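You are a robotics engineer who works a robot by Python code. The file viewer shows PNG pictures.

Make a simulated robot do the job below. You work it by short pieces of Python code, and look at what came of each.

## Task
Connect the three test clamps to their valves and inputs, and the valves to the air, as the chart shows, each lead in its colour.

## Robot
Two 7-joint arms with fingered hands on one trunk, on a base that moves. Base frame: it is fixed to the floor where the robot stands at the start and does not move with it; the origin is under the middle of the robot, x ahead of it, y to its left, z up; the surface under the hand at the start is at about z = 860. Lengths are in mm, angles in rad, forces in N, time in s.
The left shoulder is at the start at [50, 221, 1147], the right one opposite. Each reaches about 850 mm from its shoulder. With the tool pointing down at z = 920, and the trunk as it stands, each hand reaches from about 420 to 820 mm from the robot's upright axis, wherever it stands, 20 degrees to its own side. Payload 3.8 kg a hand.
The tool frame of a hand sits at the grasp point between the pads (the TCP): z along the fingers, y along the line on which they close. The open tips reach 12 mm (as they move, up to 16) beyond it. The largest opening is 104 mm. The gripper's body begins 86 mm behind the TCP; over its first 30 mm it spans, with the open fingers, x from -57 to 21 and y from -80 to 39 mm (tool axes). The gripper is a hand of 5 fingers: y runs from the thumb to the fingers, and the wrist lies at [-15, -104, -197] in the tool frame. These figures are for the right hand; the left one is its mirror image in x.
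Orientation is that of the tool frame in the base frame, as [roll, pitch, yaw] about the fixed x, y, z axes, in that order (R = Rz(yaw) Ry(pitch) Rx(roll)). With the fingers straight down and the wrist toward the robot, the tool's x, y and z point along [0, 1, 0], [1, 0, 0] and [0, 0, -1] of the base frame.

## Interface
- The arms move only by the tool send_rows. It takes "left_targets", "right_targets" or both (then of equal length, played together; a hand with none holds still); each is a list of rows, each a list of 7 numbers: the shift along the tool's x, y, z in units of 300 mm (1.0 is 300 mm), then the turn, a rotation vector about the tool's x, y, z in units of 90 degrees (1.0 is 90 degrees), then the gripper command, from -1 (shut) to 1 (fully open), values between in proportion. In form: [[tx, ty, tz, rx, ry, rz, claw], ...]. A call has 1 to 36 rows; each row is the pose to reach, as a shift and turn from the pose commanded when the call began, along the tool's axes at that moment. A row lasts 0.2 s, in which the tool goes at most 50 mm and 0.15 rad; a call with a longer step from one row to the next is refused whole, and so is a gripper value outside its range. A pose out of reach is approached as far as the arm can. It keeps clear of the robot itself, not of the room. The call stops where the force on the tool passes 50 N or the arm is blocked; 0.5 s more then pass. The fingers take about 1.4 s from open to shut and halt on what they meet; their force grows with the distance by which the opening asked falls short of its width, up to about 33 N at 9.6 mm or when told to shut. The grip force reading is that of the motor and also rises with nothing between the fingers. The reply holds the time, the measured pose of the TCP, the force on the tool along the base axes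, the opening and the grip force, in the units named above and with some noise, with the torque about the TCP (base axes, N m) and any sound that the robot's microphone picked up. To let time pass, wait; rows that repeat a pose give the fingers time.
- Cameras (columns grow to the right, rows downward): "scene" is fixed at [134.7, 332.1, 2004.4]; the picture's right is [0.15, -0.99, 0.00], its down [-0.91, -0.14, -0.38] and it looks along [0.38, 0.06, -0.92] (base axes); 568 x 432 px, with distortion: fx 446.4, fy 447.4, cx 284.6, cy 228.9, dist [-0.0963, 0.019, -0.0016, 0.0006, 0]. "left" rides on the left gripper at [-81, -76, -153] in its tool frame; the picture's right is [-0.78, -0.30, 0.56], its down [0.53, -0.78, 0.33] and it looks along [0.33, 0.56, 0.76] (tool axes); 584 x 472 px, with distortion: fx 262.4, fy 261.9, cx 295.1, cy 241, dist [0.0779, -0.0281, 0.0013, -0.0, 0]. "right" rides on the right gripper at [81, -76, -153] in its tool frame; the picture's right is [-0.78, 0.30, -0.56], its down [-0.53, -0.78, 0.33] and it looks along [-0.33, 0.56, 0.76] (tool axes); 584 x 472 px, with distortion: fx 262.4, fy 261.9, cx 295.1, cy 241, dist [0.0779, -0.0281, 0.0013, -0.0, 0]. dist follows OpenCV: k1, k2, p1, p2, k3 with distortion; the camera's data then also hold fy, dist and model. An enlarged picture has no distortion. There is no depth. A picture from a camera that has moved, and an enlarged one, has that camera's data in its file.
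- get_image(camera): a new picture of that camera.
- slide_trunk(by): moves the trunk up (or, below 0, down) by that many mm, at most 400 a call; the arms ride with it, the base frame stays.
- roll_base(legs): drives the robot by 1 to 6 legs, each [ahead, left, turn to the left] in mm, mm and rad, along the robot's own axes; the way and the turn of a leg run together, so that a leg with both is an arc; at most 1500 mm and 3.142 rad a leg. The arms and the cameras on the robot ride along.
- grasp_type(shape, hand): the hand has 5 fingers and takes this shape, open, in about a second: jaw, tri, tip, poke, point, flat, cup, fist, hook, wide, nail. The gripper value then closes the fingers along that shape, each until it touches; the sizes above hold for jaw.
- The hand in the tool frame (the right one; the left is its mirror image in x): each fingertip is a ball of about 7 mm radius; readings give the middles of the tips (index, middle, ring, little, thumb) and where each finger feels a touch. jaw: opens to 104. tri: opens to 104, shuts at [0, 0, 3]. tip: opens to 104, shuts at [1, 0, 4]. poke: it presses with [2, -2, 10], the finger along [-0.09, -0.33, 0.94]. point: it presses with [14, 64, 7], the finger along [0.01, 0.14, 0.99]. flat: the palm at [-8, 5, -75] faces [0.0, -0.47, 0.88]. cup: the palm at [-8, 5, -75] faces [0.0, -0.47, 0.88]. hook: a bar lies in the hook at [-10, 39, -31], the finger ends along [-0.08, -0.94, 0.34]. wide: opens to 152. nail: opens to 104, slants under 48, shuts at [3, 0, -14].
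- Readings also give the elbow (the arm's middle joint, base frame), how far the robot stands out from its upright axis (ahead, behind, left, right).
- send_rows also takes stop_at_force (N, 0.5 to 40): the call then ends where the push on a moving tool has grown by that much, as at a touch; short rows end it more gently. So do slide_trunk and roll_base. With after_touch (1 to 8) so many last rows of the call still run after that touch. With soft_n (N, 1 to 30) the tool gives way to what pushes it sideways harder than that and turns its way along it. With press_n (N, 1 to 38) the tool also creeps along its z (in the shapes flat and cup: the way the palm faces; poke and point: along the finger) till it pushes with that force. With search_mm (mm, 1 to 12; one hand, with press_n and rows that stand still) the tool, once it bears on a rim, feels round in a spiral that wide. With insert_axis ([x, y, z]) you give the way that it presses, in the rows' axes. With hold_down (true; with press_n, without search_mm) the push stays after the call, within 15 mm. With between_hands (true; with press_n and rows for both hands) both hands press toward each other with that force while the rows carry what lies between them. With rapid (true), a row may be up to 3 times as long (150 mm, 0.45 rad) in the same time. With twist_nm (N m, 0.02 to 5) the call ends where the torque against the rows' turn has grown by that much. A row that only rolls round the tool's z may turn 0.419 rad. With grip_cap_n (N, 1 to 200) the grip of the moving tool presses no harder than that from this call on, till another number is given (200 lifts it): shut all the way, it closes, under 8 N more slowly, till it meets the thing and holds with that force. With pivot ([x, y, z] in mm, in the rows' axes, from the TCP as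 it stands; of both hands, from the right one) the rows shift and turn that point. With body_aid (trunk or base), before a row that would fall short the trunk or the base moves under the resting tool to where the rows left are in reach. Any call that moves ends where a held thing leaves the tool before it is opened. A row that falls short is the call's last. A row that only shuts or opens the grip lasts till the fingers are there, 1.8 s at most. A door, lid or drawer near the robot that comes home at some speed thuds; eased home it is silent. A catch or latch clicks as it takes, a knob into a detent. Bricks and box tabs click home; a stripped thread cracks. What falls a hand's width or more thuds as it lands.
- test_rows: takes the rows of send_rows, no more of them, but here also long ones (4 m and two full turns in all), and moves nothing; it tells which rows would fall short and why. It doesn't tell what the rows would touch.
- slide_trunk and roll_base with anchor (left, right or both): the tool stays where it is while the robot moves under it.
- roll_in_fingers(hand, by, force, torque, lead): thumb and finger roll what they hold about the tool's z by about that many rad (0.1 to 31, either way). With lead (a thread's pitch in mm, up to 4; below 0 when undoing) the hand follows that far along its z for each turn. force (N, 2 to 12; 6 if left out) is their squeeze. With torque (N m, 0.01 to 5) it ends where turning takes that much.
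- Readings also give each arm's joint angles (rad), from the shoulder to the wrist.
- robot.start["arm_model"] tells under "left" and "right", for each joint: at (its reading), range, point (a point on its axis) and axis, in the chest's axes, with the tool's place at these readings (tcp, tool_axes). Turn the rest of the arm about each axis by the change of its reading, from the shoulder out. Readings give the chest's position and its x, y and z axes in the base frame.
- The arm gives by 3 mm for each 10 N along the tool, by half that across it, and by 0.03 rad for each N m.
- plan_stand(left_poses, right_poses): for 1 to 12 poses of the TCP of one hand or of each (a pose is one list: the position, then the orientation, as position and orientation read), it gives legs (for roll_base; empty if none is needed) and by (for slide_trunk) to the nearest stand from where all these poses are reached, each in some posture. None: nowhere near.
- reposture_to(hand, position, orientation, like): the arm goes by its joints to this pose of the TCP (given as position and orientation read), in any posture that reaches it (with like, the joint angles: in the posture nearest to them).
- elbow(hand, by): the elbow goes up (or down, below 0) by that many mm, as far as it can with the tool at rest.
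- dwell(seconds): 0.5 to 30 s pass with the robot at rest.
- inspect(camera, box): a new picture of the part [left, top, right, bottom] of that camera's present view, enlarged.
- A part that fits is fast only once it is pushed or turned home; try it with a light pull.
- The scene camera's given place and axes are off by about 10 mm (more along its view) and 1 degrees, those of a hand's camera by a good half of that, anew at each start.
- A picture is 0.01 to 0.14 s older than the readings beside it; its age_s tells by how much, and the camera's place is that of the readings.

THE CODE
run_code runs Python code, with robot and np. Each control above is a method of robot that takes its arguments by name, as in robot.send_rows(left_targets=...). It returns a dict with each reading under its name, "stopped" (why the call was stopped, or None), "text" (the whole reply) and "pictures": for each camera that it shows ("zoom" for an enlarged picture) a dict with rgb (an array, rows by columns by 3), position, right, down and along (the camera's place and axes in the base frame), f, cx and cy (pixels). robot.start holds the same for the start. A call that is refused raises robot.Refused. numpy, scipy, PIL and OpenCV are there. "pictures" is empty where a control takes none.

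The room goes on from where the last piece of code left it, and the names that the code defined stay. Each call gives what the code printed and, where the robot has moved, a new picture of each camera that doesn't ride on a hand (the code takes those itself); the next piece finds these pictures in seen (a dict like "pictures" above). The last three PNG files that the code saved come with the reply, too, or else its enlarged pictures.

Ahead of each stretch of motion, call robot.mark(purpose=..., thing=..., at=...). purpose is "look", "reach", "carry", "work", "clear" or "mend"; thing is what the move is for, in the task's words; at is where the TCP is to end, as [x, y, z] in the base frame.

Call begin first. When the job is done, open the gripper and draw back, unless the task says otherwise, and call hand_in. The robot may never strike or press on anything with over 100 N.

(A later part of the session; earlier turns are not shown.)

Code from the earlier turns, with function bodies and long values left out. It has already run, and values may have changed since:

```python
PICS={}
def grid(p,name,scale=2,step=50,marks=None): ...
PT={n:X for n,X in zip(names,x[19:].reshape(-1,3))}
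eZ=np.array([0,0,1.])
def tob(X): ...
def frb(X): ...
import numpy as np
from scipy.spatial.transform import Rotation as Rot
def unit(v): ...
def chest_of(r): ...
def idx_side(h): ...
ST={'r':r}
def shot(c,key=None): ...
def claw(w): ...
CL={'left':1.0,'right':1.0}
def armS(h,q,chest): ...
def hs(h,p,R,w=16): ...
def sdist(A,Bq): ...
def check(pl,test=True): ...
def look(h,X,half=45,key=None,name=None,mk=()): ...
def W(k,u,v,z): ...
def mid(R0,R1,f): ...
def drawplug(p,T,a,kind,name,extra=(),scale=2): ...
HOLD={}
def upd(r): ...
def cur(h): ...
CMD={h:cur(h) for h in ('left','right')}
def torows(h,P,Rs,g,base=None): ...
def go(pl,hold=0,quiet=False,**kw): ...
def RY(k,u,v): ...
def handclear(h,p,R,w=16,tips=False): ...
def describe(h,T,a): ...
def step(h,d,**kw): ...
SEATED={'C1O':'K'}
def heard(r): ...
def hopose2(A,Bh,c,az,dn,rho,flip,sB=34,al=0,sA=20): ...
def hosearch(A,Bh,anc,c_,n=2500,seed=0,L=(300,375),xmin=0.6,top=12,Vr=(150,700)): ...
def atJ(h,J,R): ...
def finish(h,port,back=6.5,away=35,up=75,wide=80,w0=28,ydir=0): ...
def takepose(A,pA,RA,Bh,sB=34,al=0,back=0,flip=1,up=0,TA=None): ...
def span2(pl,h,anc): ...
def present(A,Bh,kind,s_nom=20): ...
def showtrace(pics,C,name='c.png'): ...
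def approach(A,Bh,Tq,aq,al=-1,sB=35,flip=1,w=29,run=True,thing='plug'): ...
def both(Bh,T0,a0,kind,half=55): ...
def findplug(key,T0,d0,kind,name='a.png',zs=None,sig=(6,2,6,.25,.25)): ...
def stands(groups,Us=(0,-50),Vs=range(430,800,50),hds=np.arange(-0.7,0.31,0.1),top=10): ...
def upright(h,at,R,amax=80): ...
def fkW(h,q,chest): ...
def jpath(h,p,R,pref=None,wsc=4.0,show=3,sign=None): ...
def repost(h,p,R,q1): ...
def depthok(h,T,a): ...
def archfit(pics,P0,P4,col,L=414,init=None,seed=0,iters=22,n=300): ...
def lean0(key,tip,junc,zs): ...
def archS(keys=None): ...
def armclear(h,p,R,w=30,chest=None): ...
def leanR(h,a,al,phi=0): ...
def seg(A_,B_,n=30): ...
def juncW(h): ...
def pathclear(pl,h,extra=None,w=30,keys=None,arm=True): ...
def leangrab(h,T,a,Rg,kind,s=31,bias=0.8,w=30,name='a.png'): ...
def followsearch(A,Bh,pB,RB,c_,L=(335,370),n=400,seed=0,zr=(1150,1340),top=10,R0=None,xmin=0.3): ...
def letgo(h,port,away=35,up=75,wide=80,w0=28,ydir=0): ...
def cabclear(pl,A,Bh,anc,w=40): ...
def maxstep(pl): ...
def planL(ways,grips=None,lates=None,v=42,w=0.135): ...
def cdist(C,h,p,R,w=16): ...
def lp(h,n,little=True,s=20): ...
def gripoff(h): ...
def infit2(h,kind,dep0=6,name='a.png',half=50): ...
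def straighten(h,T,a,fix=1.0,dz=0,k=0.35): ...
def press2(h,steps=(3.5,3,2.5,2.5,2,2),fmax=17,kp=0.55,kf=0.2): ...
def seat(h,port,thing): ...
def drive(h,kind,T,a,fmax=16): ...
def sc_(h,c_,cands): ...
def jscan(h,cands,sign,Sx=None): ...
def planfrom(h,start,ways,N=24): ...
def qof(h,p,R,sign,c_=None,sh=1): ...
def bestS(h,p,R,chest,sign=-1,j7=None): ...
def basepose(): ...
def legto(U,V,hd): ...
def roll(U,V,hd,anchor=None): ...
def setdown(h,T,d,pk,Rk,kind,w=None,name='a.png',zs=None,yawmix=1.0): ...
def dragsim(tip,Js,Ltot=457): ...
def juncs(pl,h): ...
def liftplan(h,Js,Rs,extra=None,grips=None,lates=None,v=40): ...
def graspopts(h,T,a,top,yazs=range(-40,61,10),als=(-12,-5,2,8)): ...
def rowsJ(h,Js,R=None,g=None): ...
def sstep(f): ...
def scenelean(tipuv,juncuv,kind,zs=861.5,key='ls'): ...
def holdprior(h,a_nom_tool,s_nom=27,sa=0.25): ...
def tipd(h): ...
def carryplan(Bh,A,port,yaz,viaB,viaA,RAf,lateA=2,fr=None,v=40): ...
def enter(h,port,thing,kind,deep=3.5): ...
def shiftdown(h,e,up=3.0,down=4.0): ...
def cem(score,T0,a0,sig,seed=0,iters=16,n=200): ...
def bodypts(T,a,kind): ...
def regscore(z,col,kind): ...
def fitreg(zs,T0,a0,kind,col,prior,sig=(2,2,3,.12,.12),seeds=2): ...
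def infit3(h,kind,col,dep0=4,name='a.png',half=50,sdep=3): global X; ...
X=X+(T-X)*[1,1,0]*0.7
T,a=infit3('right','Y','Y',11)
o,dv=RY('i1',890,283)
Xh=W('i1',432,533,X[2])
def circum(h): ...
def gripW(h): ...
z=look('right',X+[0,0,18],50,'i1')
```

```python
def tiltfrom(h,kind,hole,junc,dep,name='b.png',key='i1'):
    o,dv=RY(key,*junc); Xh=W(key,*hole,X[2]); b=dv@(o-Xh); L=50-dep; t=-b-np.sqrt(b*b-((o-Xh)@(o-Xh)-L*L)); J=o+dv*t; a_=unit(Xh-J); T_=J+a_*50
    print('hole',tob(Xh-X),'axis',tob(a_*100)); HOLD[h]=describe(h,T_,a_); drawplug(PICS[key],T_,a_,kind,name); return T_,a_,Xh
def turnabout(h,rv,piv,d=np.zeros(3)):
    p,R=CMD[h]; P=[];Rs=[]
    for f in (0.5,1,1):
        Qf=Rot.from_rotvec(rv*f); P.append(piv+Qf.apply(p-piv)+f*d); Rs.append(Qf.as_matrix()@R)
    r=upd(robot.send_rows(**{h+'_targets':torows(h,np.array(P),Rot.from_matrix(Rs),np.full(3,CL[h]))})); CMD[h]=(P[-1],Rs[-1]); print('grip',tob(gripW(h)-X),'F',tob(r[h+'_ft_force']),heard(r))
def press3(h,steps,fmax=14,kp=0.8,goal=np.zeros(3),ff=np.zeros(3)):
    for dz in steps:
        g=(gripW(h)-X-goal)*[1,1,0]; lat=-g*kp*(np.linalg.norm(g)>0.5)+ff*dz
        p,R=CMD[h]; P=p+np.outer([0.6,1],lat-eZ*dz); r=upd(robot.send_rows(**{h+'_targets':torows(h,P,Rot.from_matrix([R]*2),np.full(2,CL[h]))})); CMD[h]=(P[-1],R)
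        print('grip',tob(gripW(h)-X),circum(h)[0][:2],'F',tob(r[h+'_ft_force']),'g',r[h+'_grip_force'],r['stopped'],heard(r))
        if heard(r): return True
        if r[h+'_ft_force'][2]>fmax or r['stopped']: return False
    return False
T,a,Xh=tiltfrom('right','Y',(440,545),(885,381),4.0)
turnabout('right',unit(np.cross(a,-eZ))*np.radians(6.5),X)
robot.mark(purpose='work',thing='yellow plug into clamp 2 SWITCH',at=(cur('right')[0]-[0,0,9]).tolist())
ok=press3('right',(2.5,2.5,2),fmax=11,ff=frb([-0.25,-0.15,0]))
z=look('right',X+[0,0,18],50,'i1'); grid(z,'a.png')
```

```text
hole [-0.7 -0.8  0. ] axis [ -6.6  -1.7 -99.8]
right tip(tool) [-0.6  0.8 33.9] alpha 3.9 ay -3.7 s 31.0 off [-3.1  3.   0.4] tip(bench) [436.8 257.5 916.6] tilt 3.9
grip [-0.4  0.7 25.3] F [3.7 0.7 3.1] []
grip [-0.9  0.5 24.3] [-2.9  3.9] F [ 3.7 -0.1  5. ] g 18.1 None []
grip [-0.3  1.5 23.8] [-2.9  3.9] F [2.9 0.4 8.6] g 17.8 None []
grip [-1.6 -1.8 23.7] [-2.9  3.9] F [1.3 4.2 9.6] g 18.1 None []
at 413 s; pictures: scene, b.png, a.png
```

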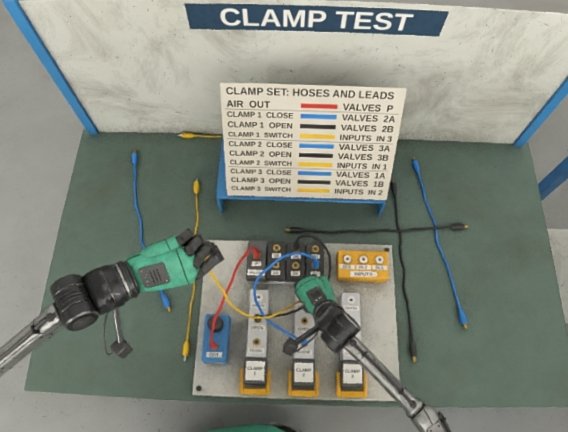

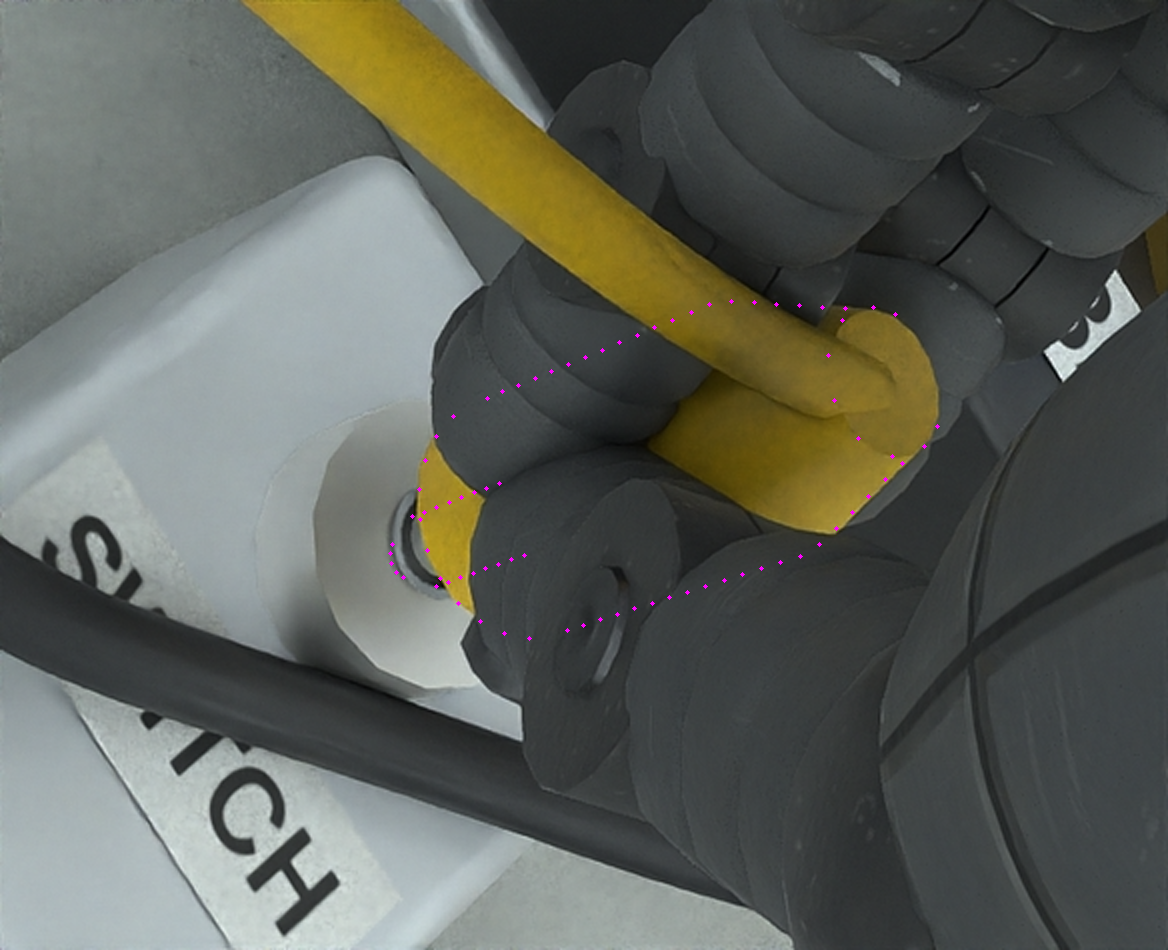

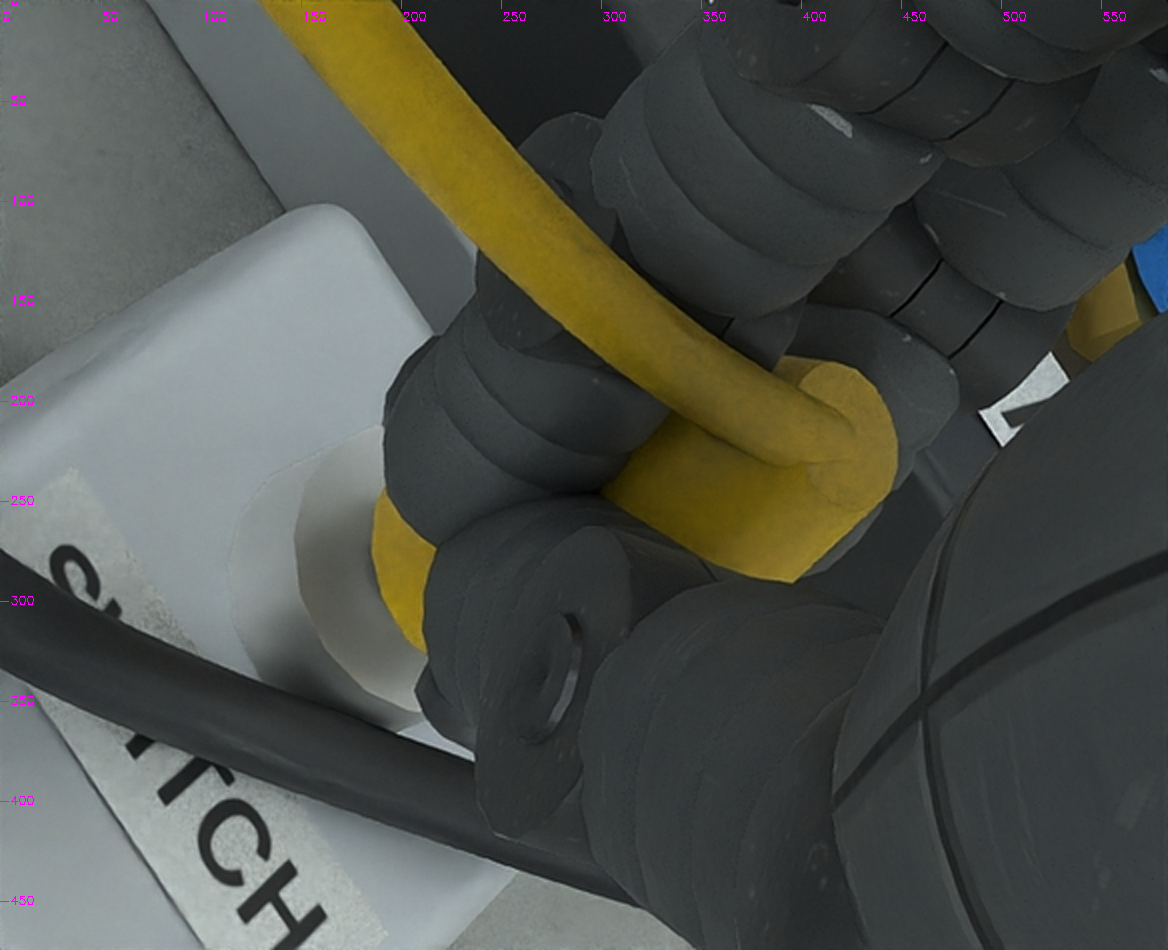

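```python
def press4(h,steps,fmax=16,kp=0.35,kf=0.25,ff=np.zeros(3)):
    for dz in steps:
        g=(gripW(h)-X)*[1,1,0]; F=np.array(ST['r'][h+'_ft_force'])*[1,1,0]; lat=-g*kp*(np.linalg.norm(g)>0.7)+F*kf*(np.linalg.norm(F)>1.5)+ff*dz
        p,R=CMD[h]; P=p+np.outer([0.6,1],lat-eZ*dz); r=upd(robot.send_rows(**{h+'_targets':torows(h,P,Rot.from_matrix([R]*2),np.full(2,CL[h]))})); CMD[h]=(P[-1],R)
        print('grip',tob(gripW(h)-X),circum(h)[0][:2],'F',tob(r[h+'_ft_force']),'g',r[h+'_grip_force'],r['stopped'],heard(r))
        if heard(r): return True
        if r[h+'_ft_force'][2]>fmax or r['stopped'] or np.linalg.norm((gripW(h)-X)[:2])>3.5: return False
    return False
ok=press4('right',(2.5,2.5,2.5,2,2),fmax=16,ff=frb([-0.2,-0.1,0])); print(ok)
z=look('right',X+[0,0,18],50,'i1'); grid(z,'a.png')
```

```text
grip [-0.2 -1.2 21.2] [-2.9  3.9] F [ 0.7  1.9 12.9] g 17.9 None []
grip [-0.2 -0.1 19. ] [-2.9  3.9] F [ 1.3  2.1 11.1] g 18.2 None ['heard: snap']
True
at 417 s; pictures: scene, a.png
```

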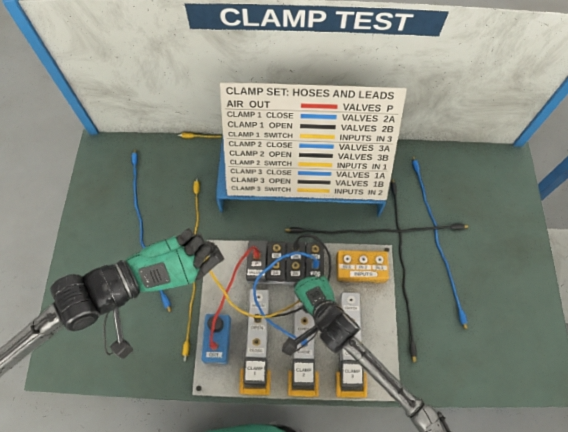

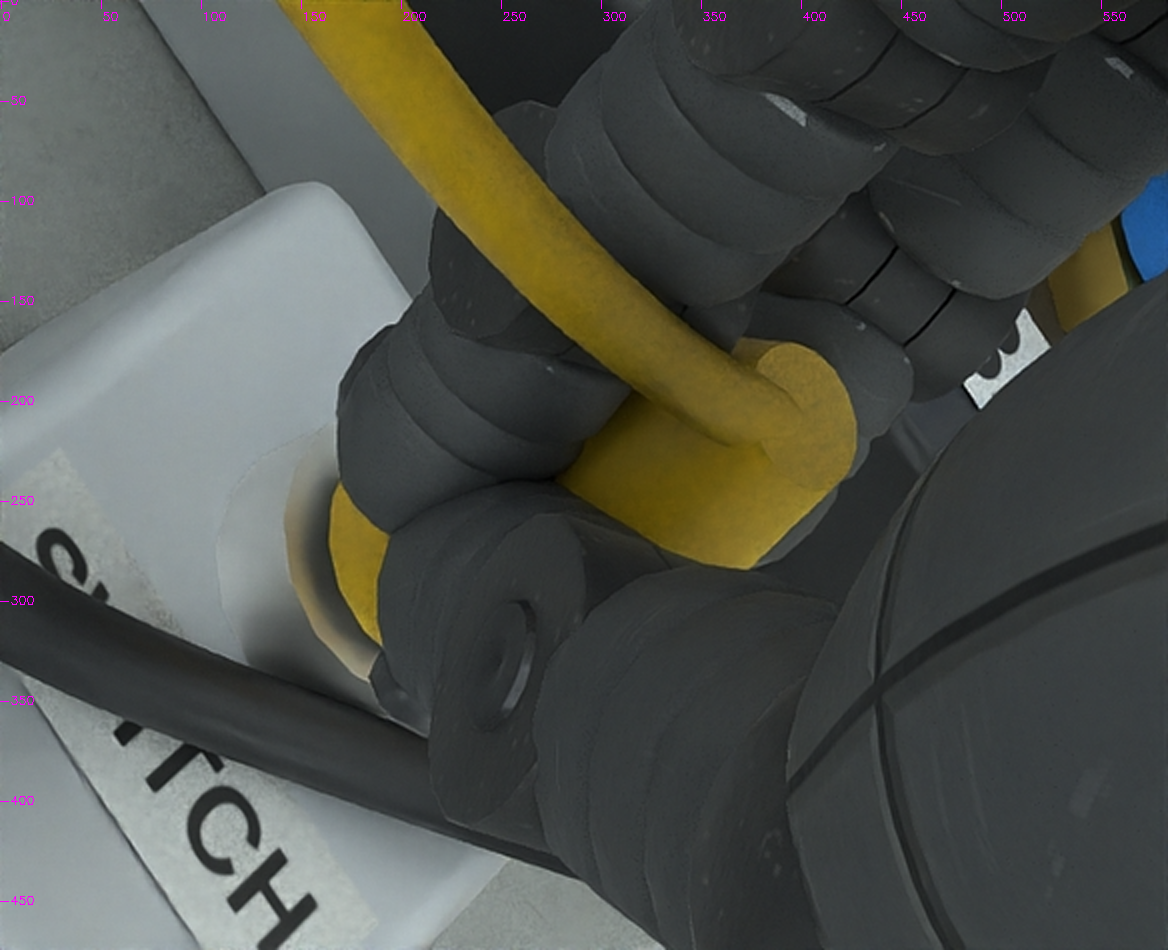

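```python
press4('right',(2.0,),fmax=16,ff=frb([-0.2,-0.1,0]))
z=look('right',X+[0,0,18],50,'i1'); grid(z,'a.png')
```

```text
grip [ 1.   0.1 17.9] [-2.9  3.9] F [ 2.5  1.2 11.8] g 17.7 None []
at 418 s; pictures: scene, a.png
```

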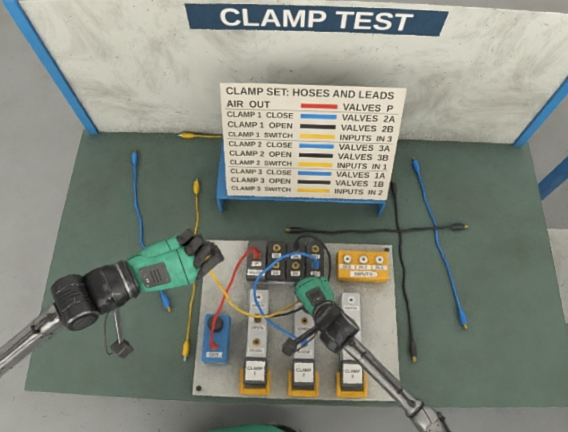

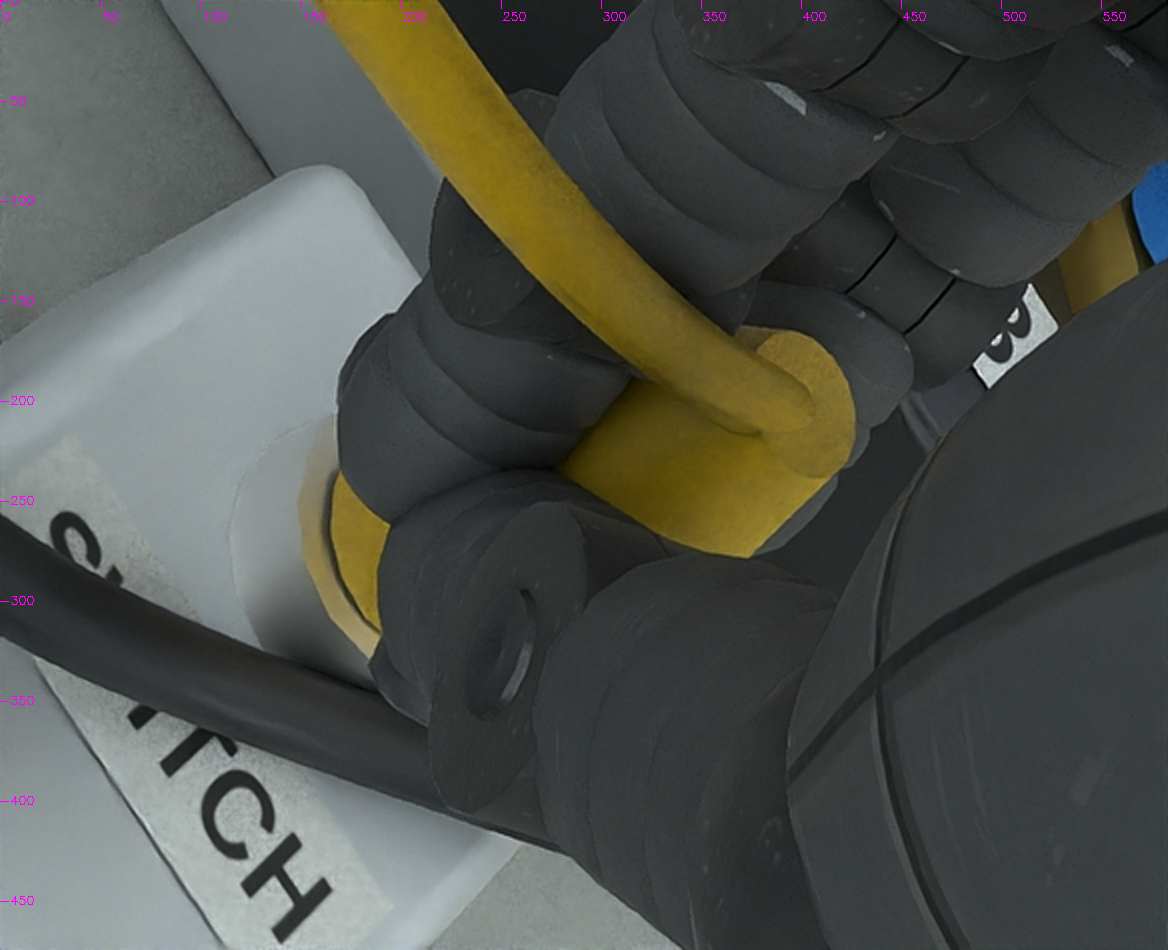

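```python
press4('right',(1.8,),fmax=16)
z=look('right',X+[0,0,18],50,'i1'); grid(z,'a.png')
SEATED['C2S']='Y'
finish('right','C2S',back=9,away=30,up=95,wide=70)
grid(shot('right','r'),'b.png')
ch=chest_of(ST['r']); anc=PT['C2S']+[0,0,37]
res=hosearch('left','right',anc,ch,n=1800,L=(330,368),xmin=0.6,Vr=(250,520))
```

```text
grip [-0.   1.  17.6] [-2.9  3.9] F [-0.   0.8 15. ] g 18.1 None []
pull: tip [ -0.7   1.6 -11.3] F [2.1 1.3 2.8] []
t 425.4 None [] right [432.5 258.7 942.4] F [0.3, 1.2, -0.1] w 31.0 g 0.0 tips [8.1, 21.7, 2.6] [0.3, -21.6, 3.2] touch []
["right joints allow a turn about the tool's z of: [2.793, -2.967]"]
err [-1.9 -2.4 -3.8] 0.001 t 427.1 None [] right [ 445.6  232.9 1036. ] F [1.2, -0.1, 0.5] w 68.1 g 0.1 tips [9.3, 42.5, 3.8] [-0.3, -43.0, 2.9] touch []
(0.85, 0.85, 0.91, [530.0, 500.0, 1230.0], 60.0, 20.0, 40.0, 1, 364, [0.7, -0.7, -0.3], 107, [-0.7, 1.1, 1.3])
(0.81, 0.85, 0.81, [460.0, 490.0, 1210.0], 10.0, 40.0, -20.0, 1, 354, [0.8, -0.4, 0.4], 107, [1.8, -1.2, -1.2])
(0.81, 0.81, 0.94, [500.0, 460.0, 1260.0], 60.0, 20.0, 30.0, 1, 362, [0.8, -0.6, -0.2], 107, [-0.0, 1.1, 0.9])
(0.78, 0.93, 0.78, [470.0, 520.0, 1160.0], 20.0, 40.0, -10.0, 1, 336, [0.8, -0.6, 0.2], 107, [1.6, -1.2, -1.2])
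(0.77, 0.77, 0.97, [540.0, 490.0, 1220.0], 40.0, 10.0, 10.0, 1, 350, [0.8, -0.5, -0.4], 107, [-1.0, 0.8, 1.1])
(0.77, 0.86, 0.77, [500.0, 470.0, 1250.0], 40.0, 10.0, 20.0, 1, 356, [0.7, -0.6, -0.3], 107, [2.1, -0.8, -1.8])
(0.76, 0.76, 0.97, [500.0, 460.0, 1260.0], 40.0, 20.0, 0.0, 1, 364, [0.9, -0.3, -0.1], 107, [-0.9, 1.0, 1.2])
(0.76, 0.76, 0.88, [470.0, 470.0, 1240.0], 60.0, 10.0, -0.0, 1, 342, [0.9, -0.2, -0.3], 107, [-0.2, 1.1, 0.5])
(0.76, 0.89, 0.76, [530.0, 510.0, 1210.0], 60.0, 40.0, 40.0, 1, 365, [0.7, -0.7, -0.0], 107, [-0.9, 1.2, 1.6])
(0.76, 0.76, 0.87, [490.0, 450.0, 1230.0], 40.0, 20.0, -0.0, 1, 332, [0.9, -0.3, -0.1], 107, [-1.1, 1.1, 1.2])
(0.76, 0.76, 0.93, [520.0, 510.0, 1210.0], 40.0, 30.0, -10.0, 1, 360, [1.0, -0.2, -0.1], 107, [-0.8, 1.1, 1.1])
(0.75, 0.75, 1.04, [510.0, 490.0, 1230.0], 50.0, 20.0, 10.0, 1, 355, [0.9, -0.4, -0.2], 107, [-0.4, 1.0, 0.9])
at 427 s; pictures: scene, a.png, b.png
```

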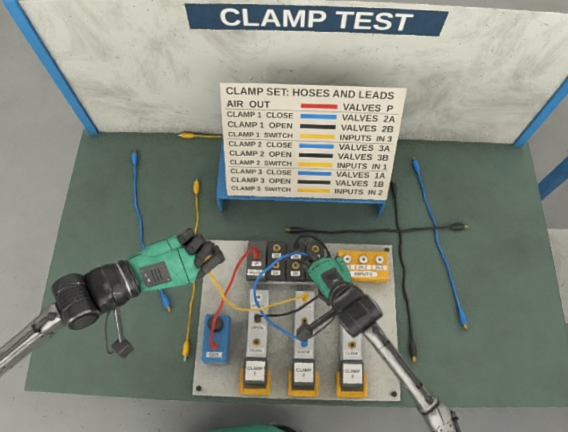

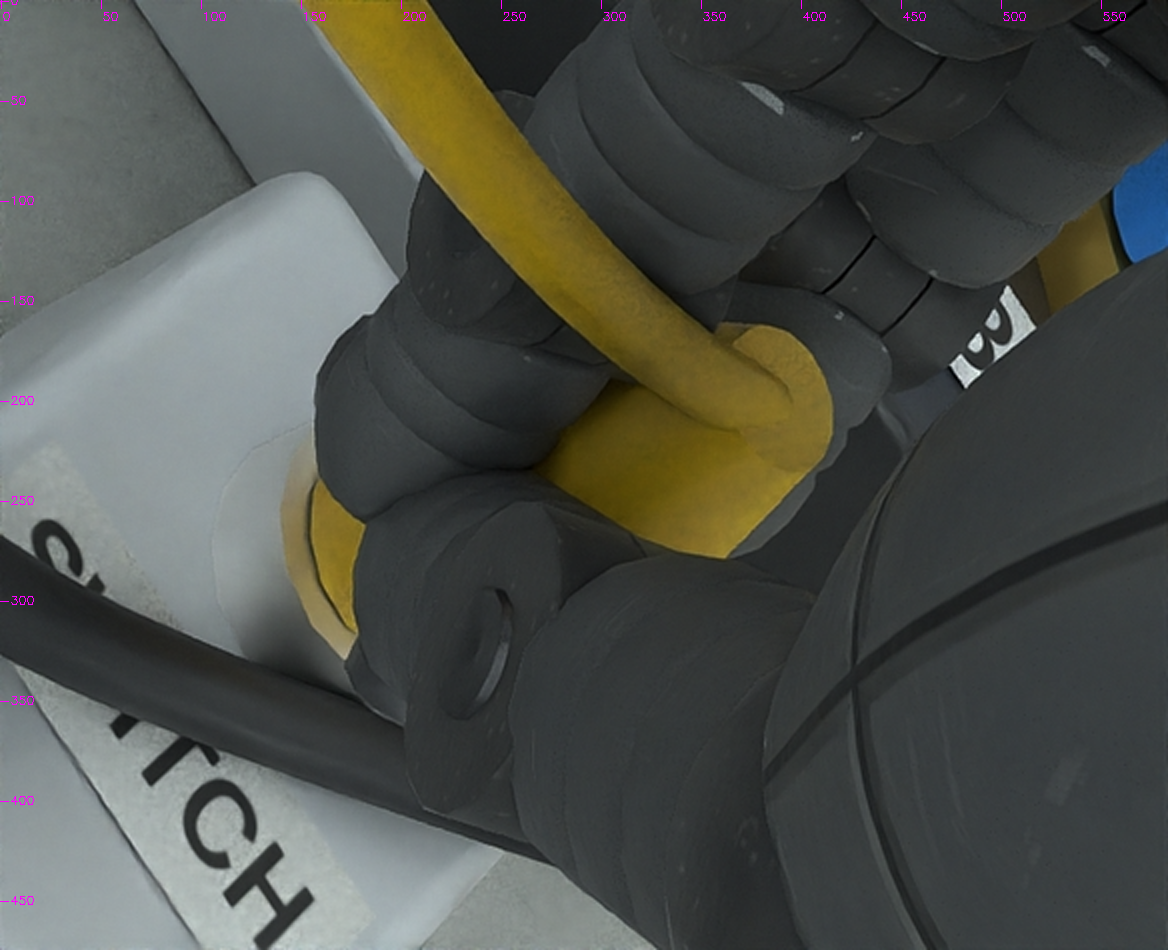

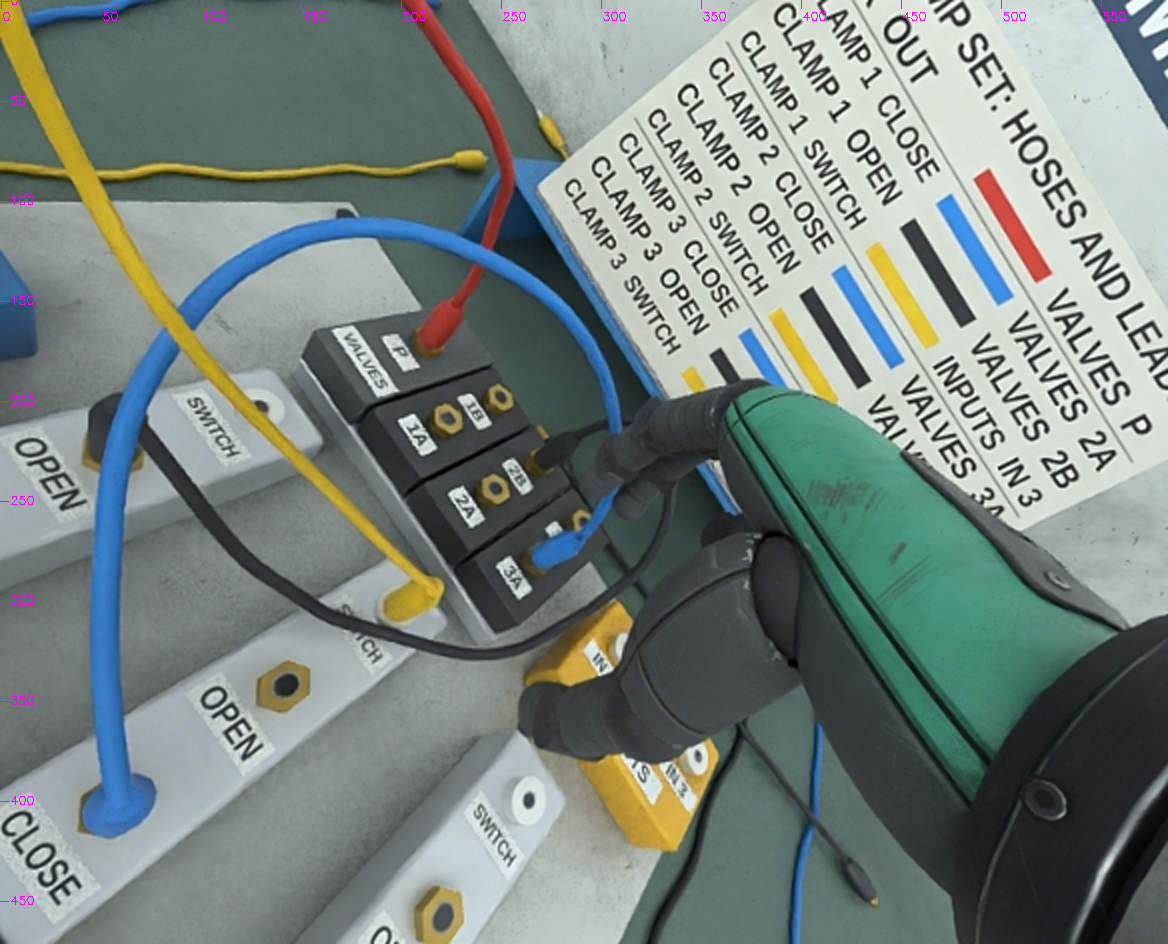

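```python
def hosearch2(A,Bh,anc,c_,n=1200,seed=0,L=(330,368),xmin=0.62,top=8,Ur=(400,660),Vr=(250,520),azr=(-20,60),zr=(1130,1300)):
    rng=np.random.default_rng(seed); res=[]; k=0; AS=archS(); tries=0
    while k<n and tries<200000:
        tries+=1
        c=np.array([rng.uniform(*Ur),rng.uniform(*Vr),rng.uniform(*zr)]).round(-1); az=round(rng.uniform(*azr),-1); dn=round(rng.uniform(0,50),-1); rho=round(rng.uniform(-40,40),-1)
        A_,B_,a=hopose2(A,Bh,c,az,dn,rho,1); J=frb(c)-a*30; l=np.linalg.norm(anc-J); dB=B_[1].T@unit(anc-J); dB[0]*=idx_side(Bh)
        if not L[0]<l<L[1] or dB[0]<xmin or dB[2]>0.3 or dB[1]<-0.62: continue
        k+=1; sa,qa=bestS(A,*A_,c_)
        if sa<0.4 or qa[5]>-0.35: continue
        sb,qb=bestS(Bh,*B_,c_)
        if sb<0.4 or qb[5]>-0.35: continue
        SA=np.r_[hs(A,*A_),armS(A,qa,c_)]; SB=np.r_[hs(Bh,*B_),armS(Bh,qb,c_)]; cl=min(handclear(A,*A_)[0],handclear(Bh,*B_)[0],sdist(SA,AS),sdist(SB,AS))
        if cl<35: continue
        rot=Rot.from_matrix(cur(A)[1].T@A_[1]).magnitude()+Rot.from_matrix(cur(Bh)[1].T@B_[1]).magnitude()
        res.append((round(float(min(sa,sb,0.7)-0.12*rot),2),sa,sb,c.tolist(),az,dn,rho,round(l),dB.round(1).tolist(),round(cl),qa[4:].round(1).tolist(),qb[4:].round(1).tolist()))
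    res.sort(key=lambda x:-x[0])
    for r_ in res[:top]: print(r_)
    return res
res=hosearch2('left','right',anc,ch)
def hoplan(A,Bh,anc,c,az,dn,rho,viaB=None,lateA=1):
    A_,B_,a_=hopose2(A,Bh,c,az,dn,rho,1); pA,RA=A_
    pS,RS=takepose(A,pA,RA,Bh,back=55,up=48); pS=pS+RS@[0,-25,0]; pR,RR=cur(Bh); pL,RL=cur(A)
    v1=pR+[0,0,0.55*(pS[2]-pR[2])]+0.05*(pS-pR)*[1,1,0]; v2=pS+RS@[-25*idx_side(Bh),-35,-45]
    wB=[(v1,mid(RR,RS,0.3)),(v2,mid(RR,RS,0.85)),(pS,RS)] if viaB is None else [(frb(x),mid(RR,RS,f)) for x,f in viaB]+[(pS,RS)]
    Jm=(juncW(A)+pA+RA@(HOLD[A][0]-HOLD[A][1]*50))/2; Jm=anc+unit(Jm-anc)*0.5*(np.linalg.norm(juncW(A)-anc)+np.linalg.norm(frb(c)-a_*30-anc))
    pl=planL({Bh:wB,A:[atJ(A,tob(Jm),mid(RL,RA,0.5)),(pA,RA)]},{Bh:claw(40)},{A:lateA}); check(pl); print(span2(pl,A,anc)); cabclear(pl,A,Bh,anc); pathclear(pl,Bh,None,50,arm=False)
    return pl,pA
pl,pA=hoplan('left','right',anc,*res[0][3:7])
```

```text
(0.34, 0.74, 0.86, [510.0, 450.0, 1220.0], 20.0, 40.0, 10.0, 339, [0.8, -0.6, 0.3], 96, [-2.0, -0.4, -1.9], [1.7, -1.1, -1.1])
(0.32, 0.68, 0.78, [540.0, 480.0, 1210.0], 30.0, 10.0, 10.0, 338, [0.8, -0.6, -0.4], 84, [-2.1, -0.6, -2.3], [1.8, -0.7, -1.8])
(0.32, 0.68, 0.8, [510.0, 440.0, 1260.0], 20.0, 30.0, 10.0, 364, [0.8, -0.5, 0.2], 99, [-2.1, -0.5, -1.9], [1.5, -1.1, -1.2])
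(0.31, 0.76, 0.68, [510.0, 450.0, 1270.0], 60.0, 10.0, 30.0, 362, [0.8, -0.6, -0.3], 99, [0.2, -0.5, 1.8], [2.2, -1.3, -1.9])
(0.3, 0.87, 0.69, [520.0, 500.0, 1240.0], 60.0, 10.0, 20.0, 365, [0.8, -0.4, -0.5], 89, [-0.4, -0.5, 2.1], [2.2, -1.3, -2.1])
(0.3, 0.83, 0.72, [510.0, 490.0, 1210.0], 50.0, 40.0, 20.0, 350, [0.8, -0.6, 0.1], 99, [-0.2, -0.4, 2.1], [2.1, -1.3, -1.6])
(0.29, 0.73, 0.7, [480.0, 510.0, 1240.0], 60.0, 10.0, 10.0, 366, [0.8, -0.4, -0.4], 99, [-0.5, -0.4, 1.6], [2.2, -1.3, -2.1])
(0.29, 0.67, 0.71, [520.0, 420.0, 1270.0], 50.0, 20.0, 20.0, 357, [0.9, -0.4, -0.1], 99, [-0.3, -0.4, 2.2], [2.1, -1.3, -1.8])
left N 18 clear 0 (99.0, 'table', [-2.0, 15.0, -14.0]) track (0.14, 0.41, 51) [1.27, 0.18, -0.88, 1.28, 2.45, -0.27, -0.66]
right N 18 clear 0 (99.0, 'table', [8.5, 40.80952380952381, 3.0]) track (0.75, 0.47, 27) [1.47, 0.65, -0.31, 1.46, 1.6, -1.47, -1.28]
arm-arm 17 57
every row is in reach
left fingertips at the last pose, as now bent (base frame): [[458.0, 507.0, 1230.0], [442.0, 551.0, 1218.0], [451.0, 564.0, 1206.0], [456.0, 572.0, 1199.0], [443.0, 506.0, 1210.0]]
right fingertips at the last pose, as now bent (base frame): [[426.0, 492.0, 1294.0], [436.0, 494.0, 1307.0], [431.0, 425.0, 1344.0], [434.0, 422.0, 1356.0], [469.0, 420.0, 1282.0]]
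[376, 376, 374, 373, 371, 368, 365, 362, 359, 356, 353, 349, 346, 343, 340, 338, 336, 336]
[(48, 195), (57, 192), (69, 192), (80, 185), (90, 170), (99, 159), (106, 149), (111, 138), (114, 129), (116, 123), (114, 117), (110, 111), (105, 106), (100, 100), (89, 92), (65, 72), (50, 61), (46, 57)]
[[41, 99], [50, 99], [65, 99], [87, 99], [110, 99], [132, 99], [153, 99], [174, 99], [186, 99], [198, 99], [210, 99], [220, 99], [227, 99], [230, 99], [224, 99], [205, 99], [191, 99], [186, 99]]
at 429 s; pictures: scene
```

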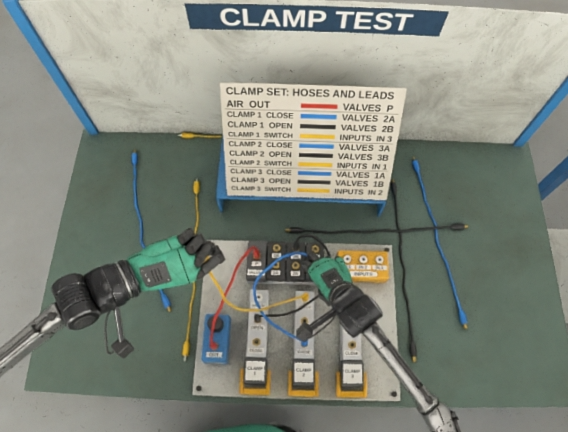

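```python
pl,pA=hoplan('left','right',anc,[510,430,1250],18,28,22)
robot.mark(purpose='carry',thing='yellow lead, second plug (to the right hand)',at=pA.tolist())
go(pl,hold=1); print(np.round(ST['r']['left_joint angles'],2),np.round(ST['r']['right_joint angles'],2))
Tq,aq=present('left','right','Y',s_nom=21)
grid(shot('right','r'),'c.png')
```

```text
left N 15 clear 0 (99.0, 'table', [-2.0, 15.0, -14.0]) track (0.13, 0.45, 54) [1.48, 0.09, -0.9, 1.01, 2.4, -0.6, -0.71]
right N 15 clear 0 (99.0, 'table', [8.5, 40.57142857142858, 3.0]) track (0.72, 0.5, 33) [1.2, 0.87, -0.19, 1.78, 1.66, -1.09, -1.18]
arm-arm 14 57
every row is in reach
left fingertips at the last pose, as now bent (base frame): [[459.0, 484.0, 1260.0], [451.0, 531.0, 1258.0], [462.0, 545.0, 1251.0], [470.0, 554.0, 1246.0], [446.0, 490.0, 1239.0]]
right fingertips at the last pose, as now bent (base frame): [[417.0, 460.0, 1315.0], [425.0, 457.0, 1329.0], [406.0, 382.0, 1347.0], [408.0, 377.0, 1358.0], [451.0, 386.0, 1289.0]]
[376, 376, 374, 373, 371, 368, 366, 363, 360, 357, 354, 351, 348, 347, 346]
[(49, 194), (60, 190), (75, 191), (89, 174), (100, 158), (109, 145), (115, 134), (118, 126), (119, 121), (115, 116), (108, 108), (97, 100), (70, 77), (51, 62), (46, 57)]
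[[42, 99], [53, 99], [75, 99], [105, 99], [135, 99], [163, 99], [189, 99], [207, 99], [223, 99], [235, 99], [242, 99], [240, 99], [221, 99], [205, 99], [200, 99]]
["left joints allow a turn about the tool's z of: [0.524, -2.094]", "right joints allow a turn about the tool's z of: [0.349, -2.443]"]
err [-0.4  3.2  2. ] 0.003 t 432.1 None [] right [ 481.6  365.1 1308.7] F [0.0, -0.5, 0.8] w 38.5 g 0.1 tips [9.7, 27.1, 4.2] [-0.6, -28.2, 2.2] touch []
err [ 2.8 -0.6  1.4] 0.006 t 432.1 None [] left [ 511.7  415.4 1243.4] F [-0.1, 0.6, 0.1] w 10.0 g 12.4 tips [-3.0, 10.5, -14.2] [-3.0, -14.7, -15.1] touch [[-2.8, 6.9, -13.7], [-2.4, -9.3, -14.7]]
[ 1.5  0.1 -1.   1.   2.5 -0.6 -0.8] [ 1.5  1.2 -0.8  1.8  2.  -0.8 -1.3]
score 46 left tip(tool) [ 16.8   0.2 -17.9] alpha -99.2 ay 1.6 s 20.2 off [-0.1  1.7 -0. ] tip(bench) [ 522.8  438.7 1241. ] tilt 67.5
both: score 81 [ 2.6 -2.2 -0.5] [ 83.   41.2 -37.7]
right tip(tool) [48.7 27.  91.7] alpha -0.7 ay 0.4 s 88.1 off [49.9 26.8  0.4] tip(bench) [ 525.4  436.4 1240.5] tilt 67.9
at 432 s; pictures: scene, a.png, b.png, c.png
```

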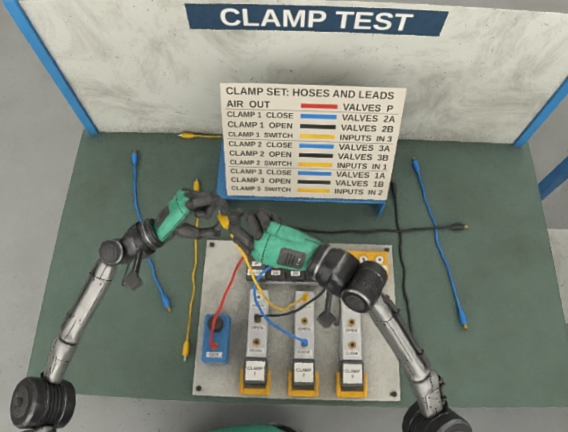

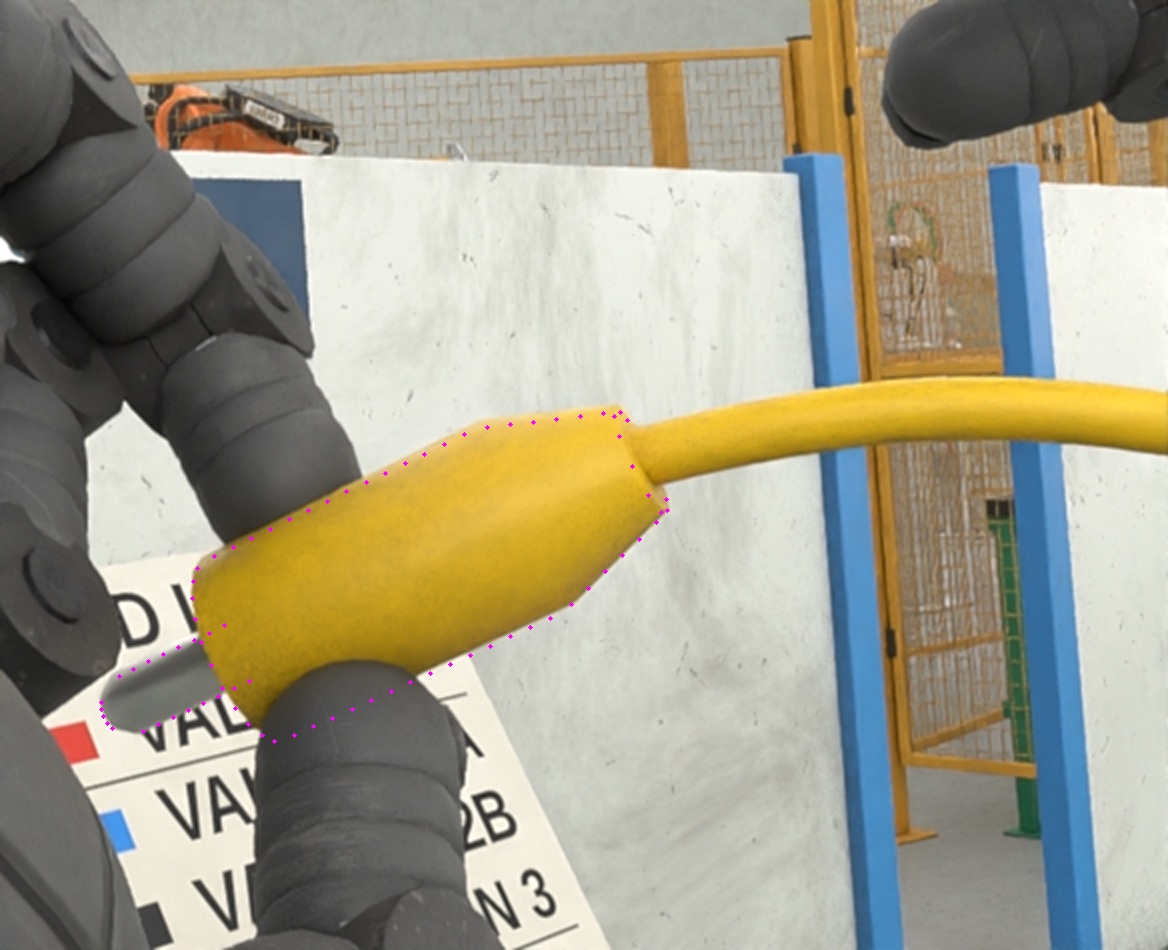

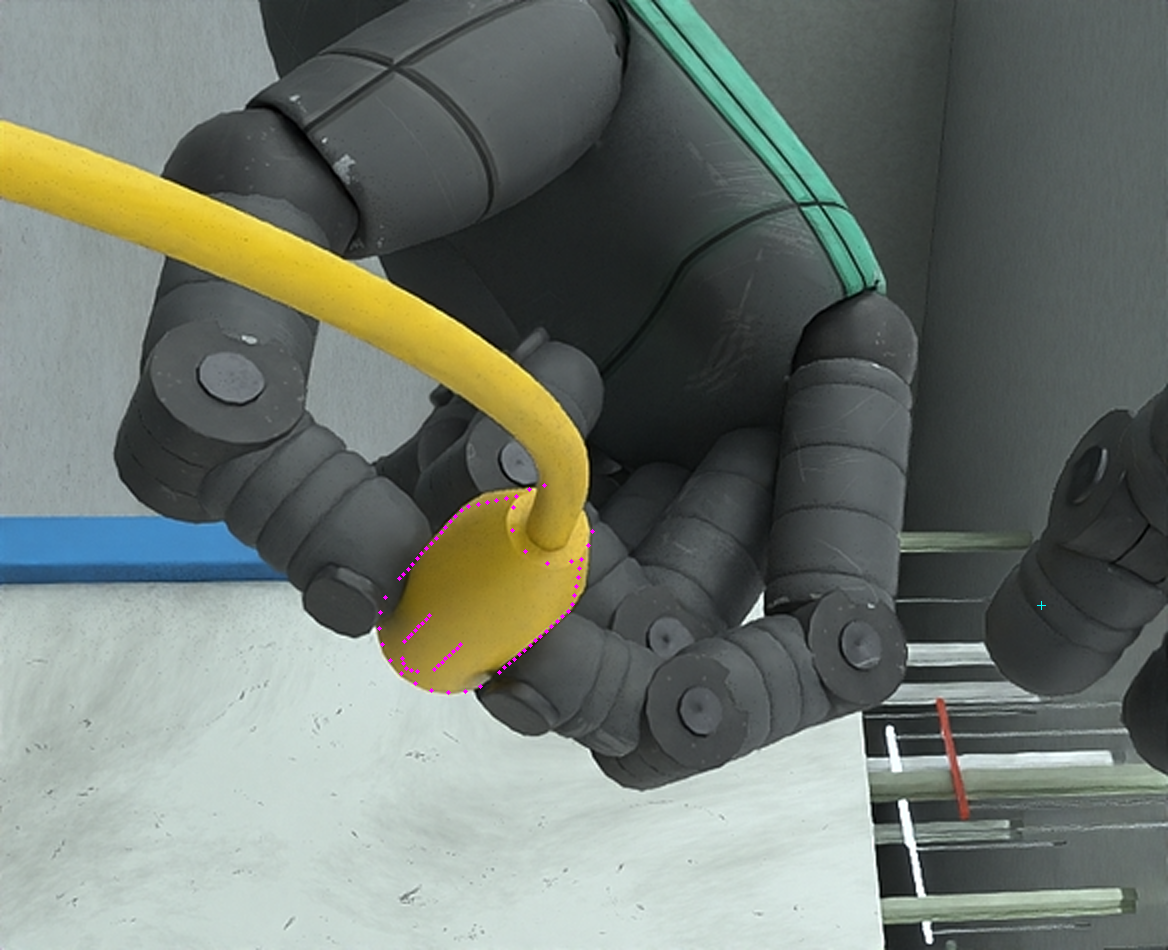

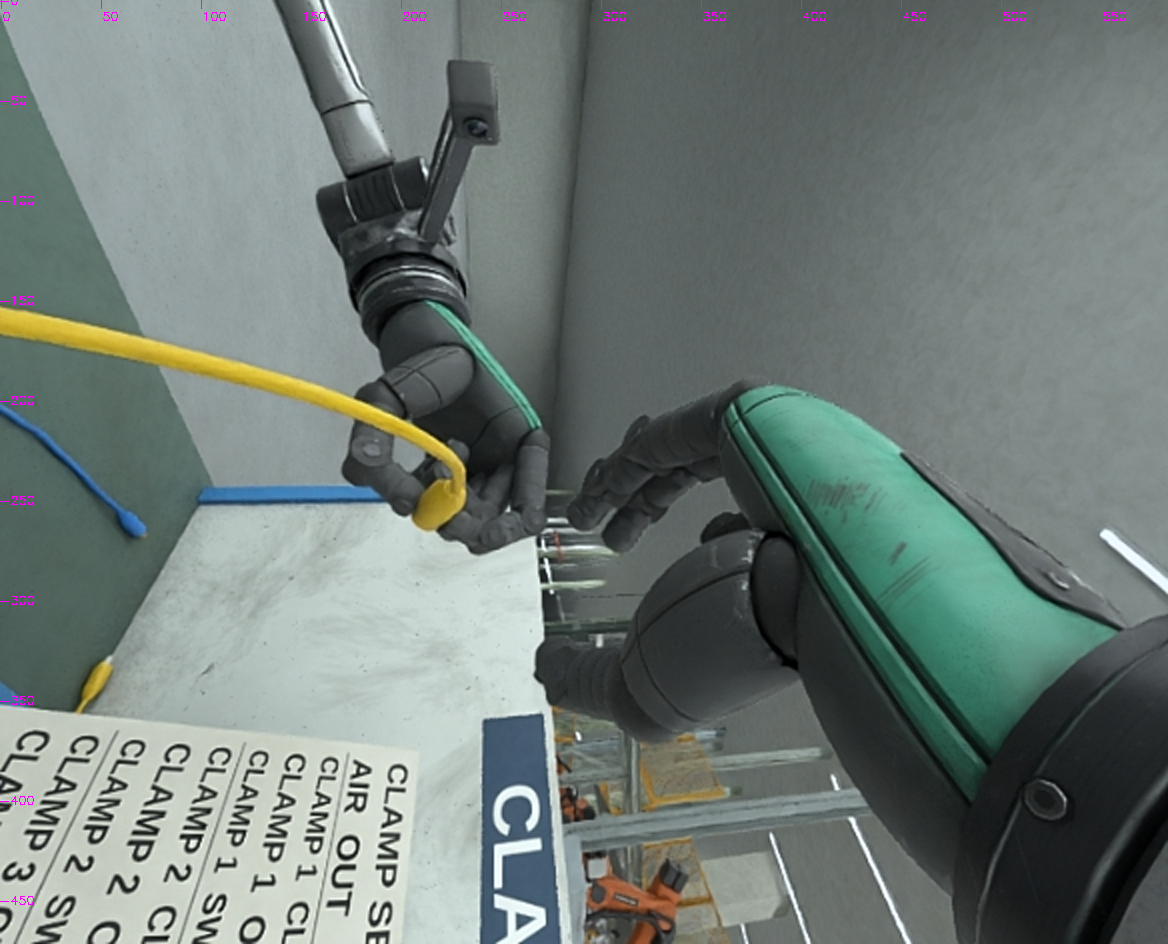

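```python
pl=approach('left','right',Tq,aq,thing='yellow lead, second plug')
o=both('right',Tq,aq,'Y')
```

```text
right N 8 clear 0 (99.0, 'table', [8.5, 26.017857142857146, 3.0]) track (0.03, 0.64, 60) [1.34, 1.07, -0.67, 1.84, 1.81, -0.69, -1.21]
arm-arm 7 10
every row is in reach
right fingertips at the last pose, as now bent (base frame): [[428.0, 503.0, 1257.0], [438.0, 500.0, 1272.0], [414.0, 439.0, 1295.0], [415.0, 432.0, 1307.0], [453.0, 455.0, 1243.0]]
["right joints allow a turn about the tool's z of: [0.349, -2.793]"]
err [0.6 1.9 0.6] 0.009 t 434.0 None [] right [ 494.4  421.2 1256.3] F [-0.4, -0.4, 0.3] w 28.4 g 0.1 tips [9.3, 22.3, 3.2] [0.0, -22.4, 2.6] touch []
t 434.0 None [] left [ 511.9  415.  1243.7] F [0.5, 0.0, -0.6] w 10.0 g 12.4 tips [-3.0, 10.5, -14.2] [-3.0, -14.7, -15.1] touch [[-2.9, 7.4, -14.2], [-3.6, -9.5, -15.3]]
score 39 right tip(tool) [-1.   0.3 38.4] alpha -0.5 ay 0.0 s 35.3 off [-0.9  0.7 -0. ] tip(bench) [ 525.3  435.9 1240.9] tilt 67.3
score 33 right tip(tool) [-2.   1.3 38. ] alpha -0.4 ay -0.1 s 34.9 off [-2.   1.8 -0. ] tip(bench) [ 525.2  436.4 1242.3] tilt 67.2
at 434 s; pictures: scene, a.png, b.png
```

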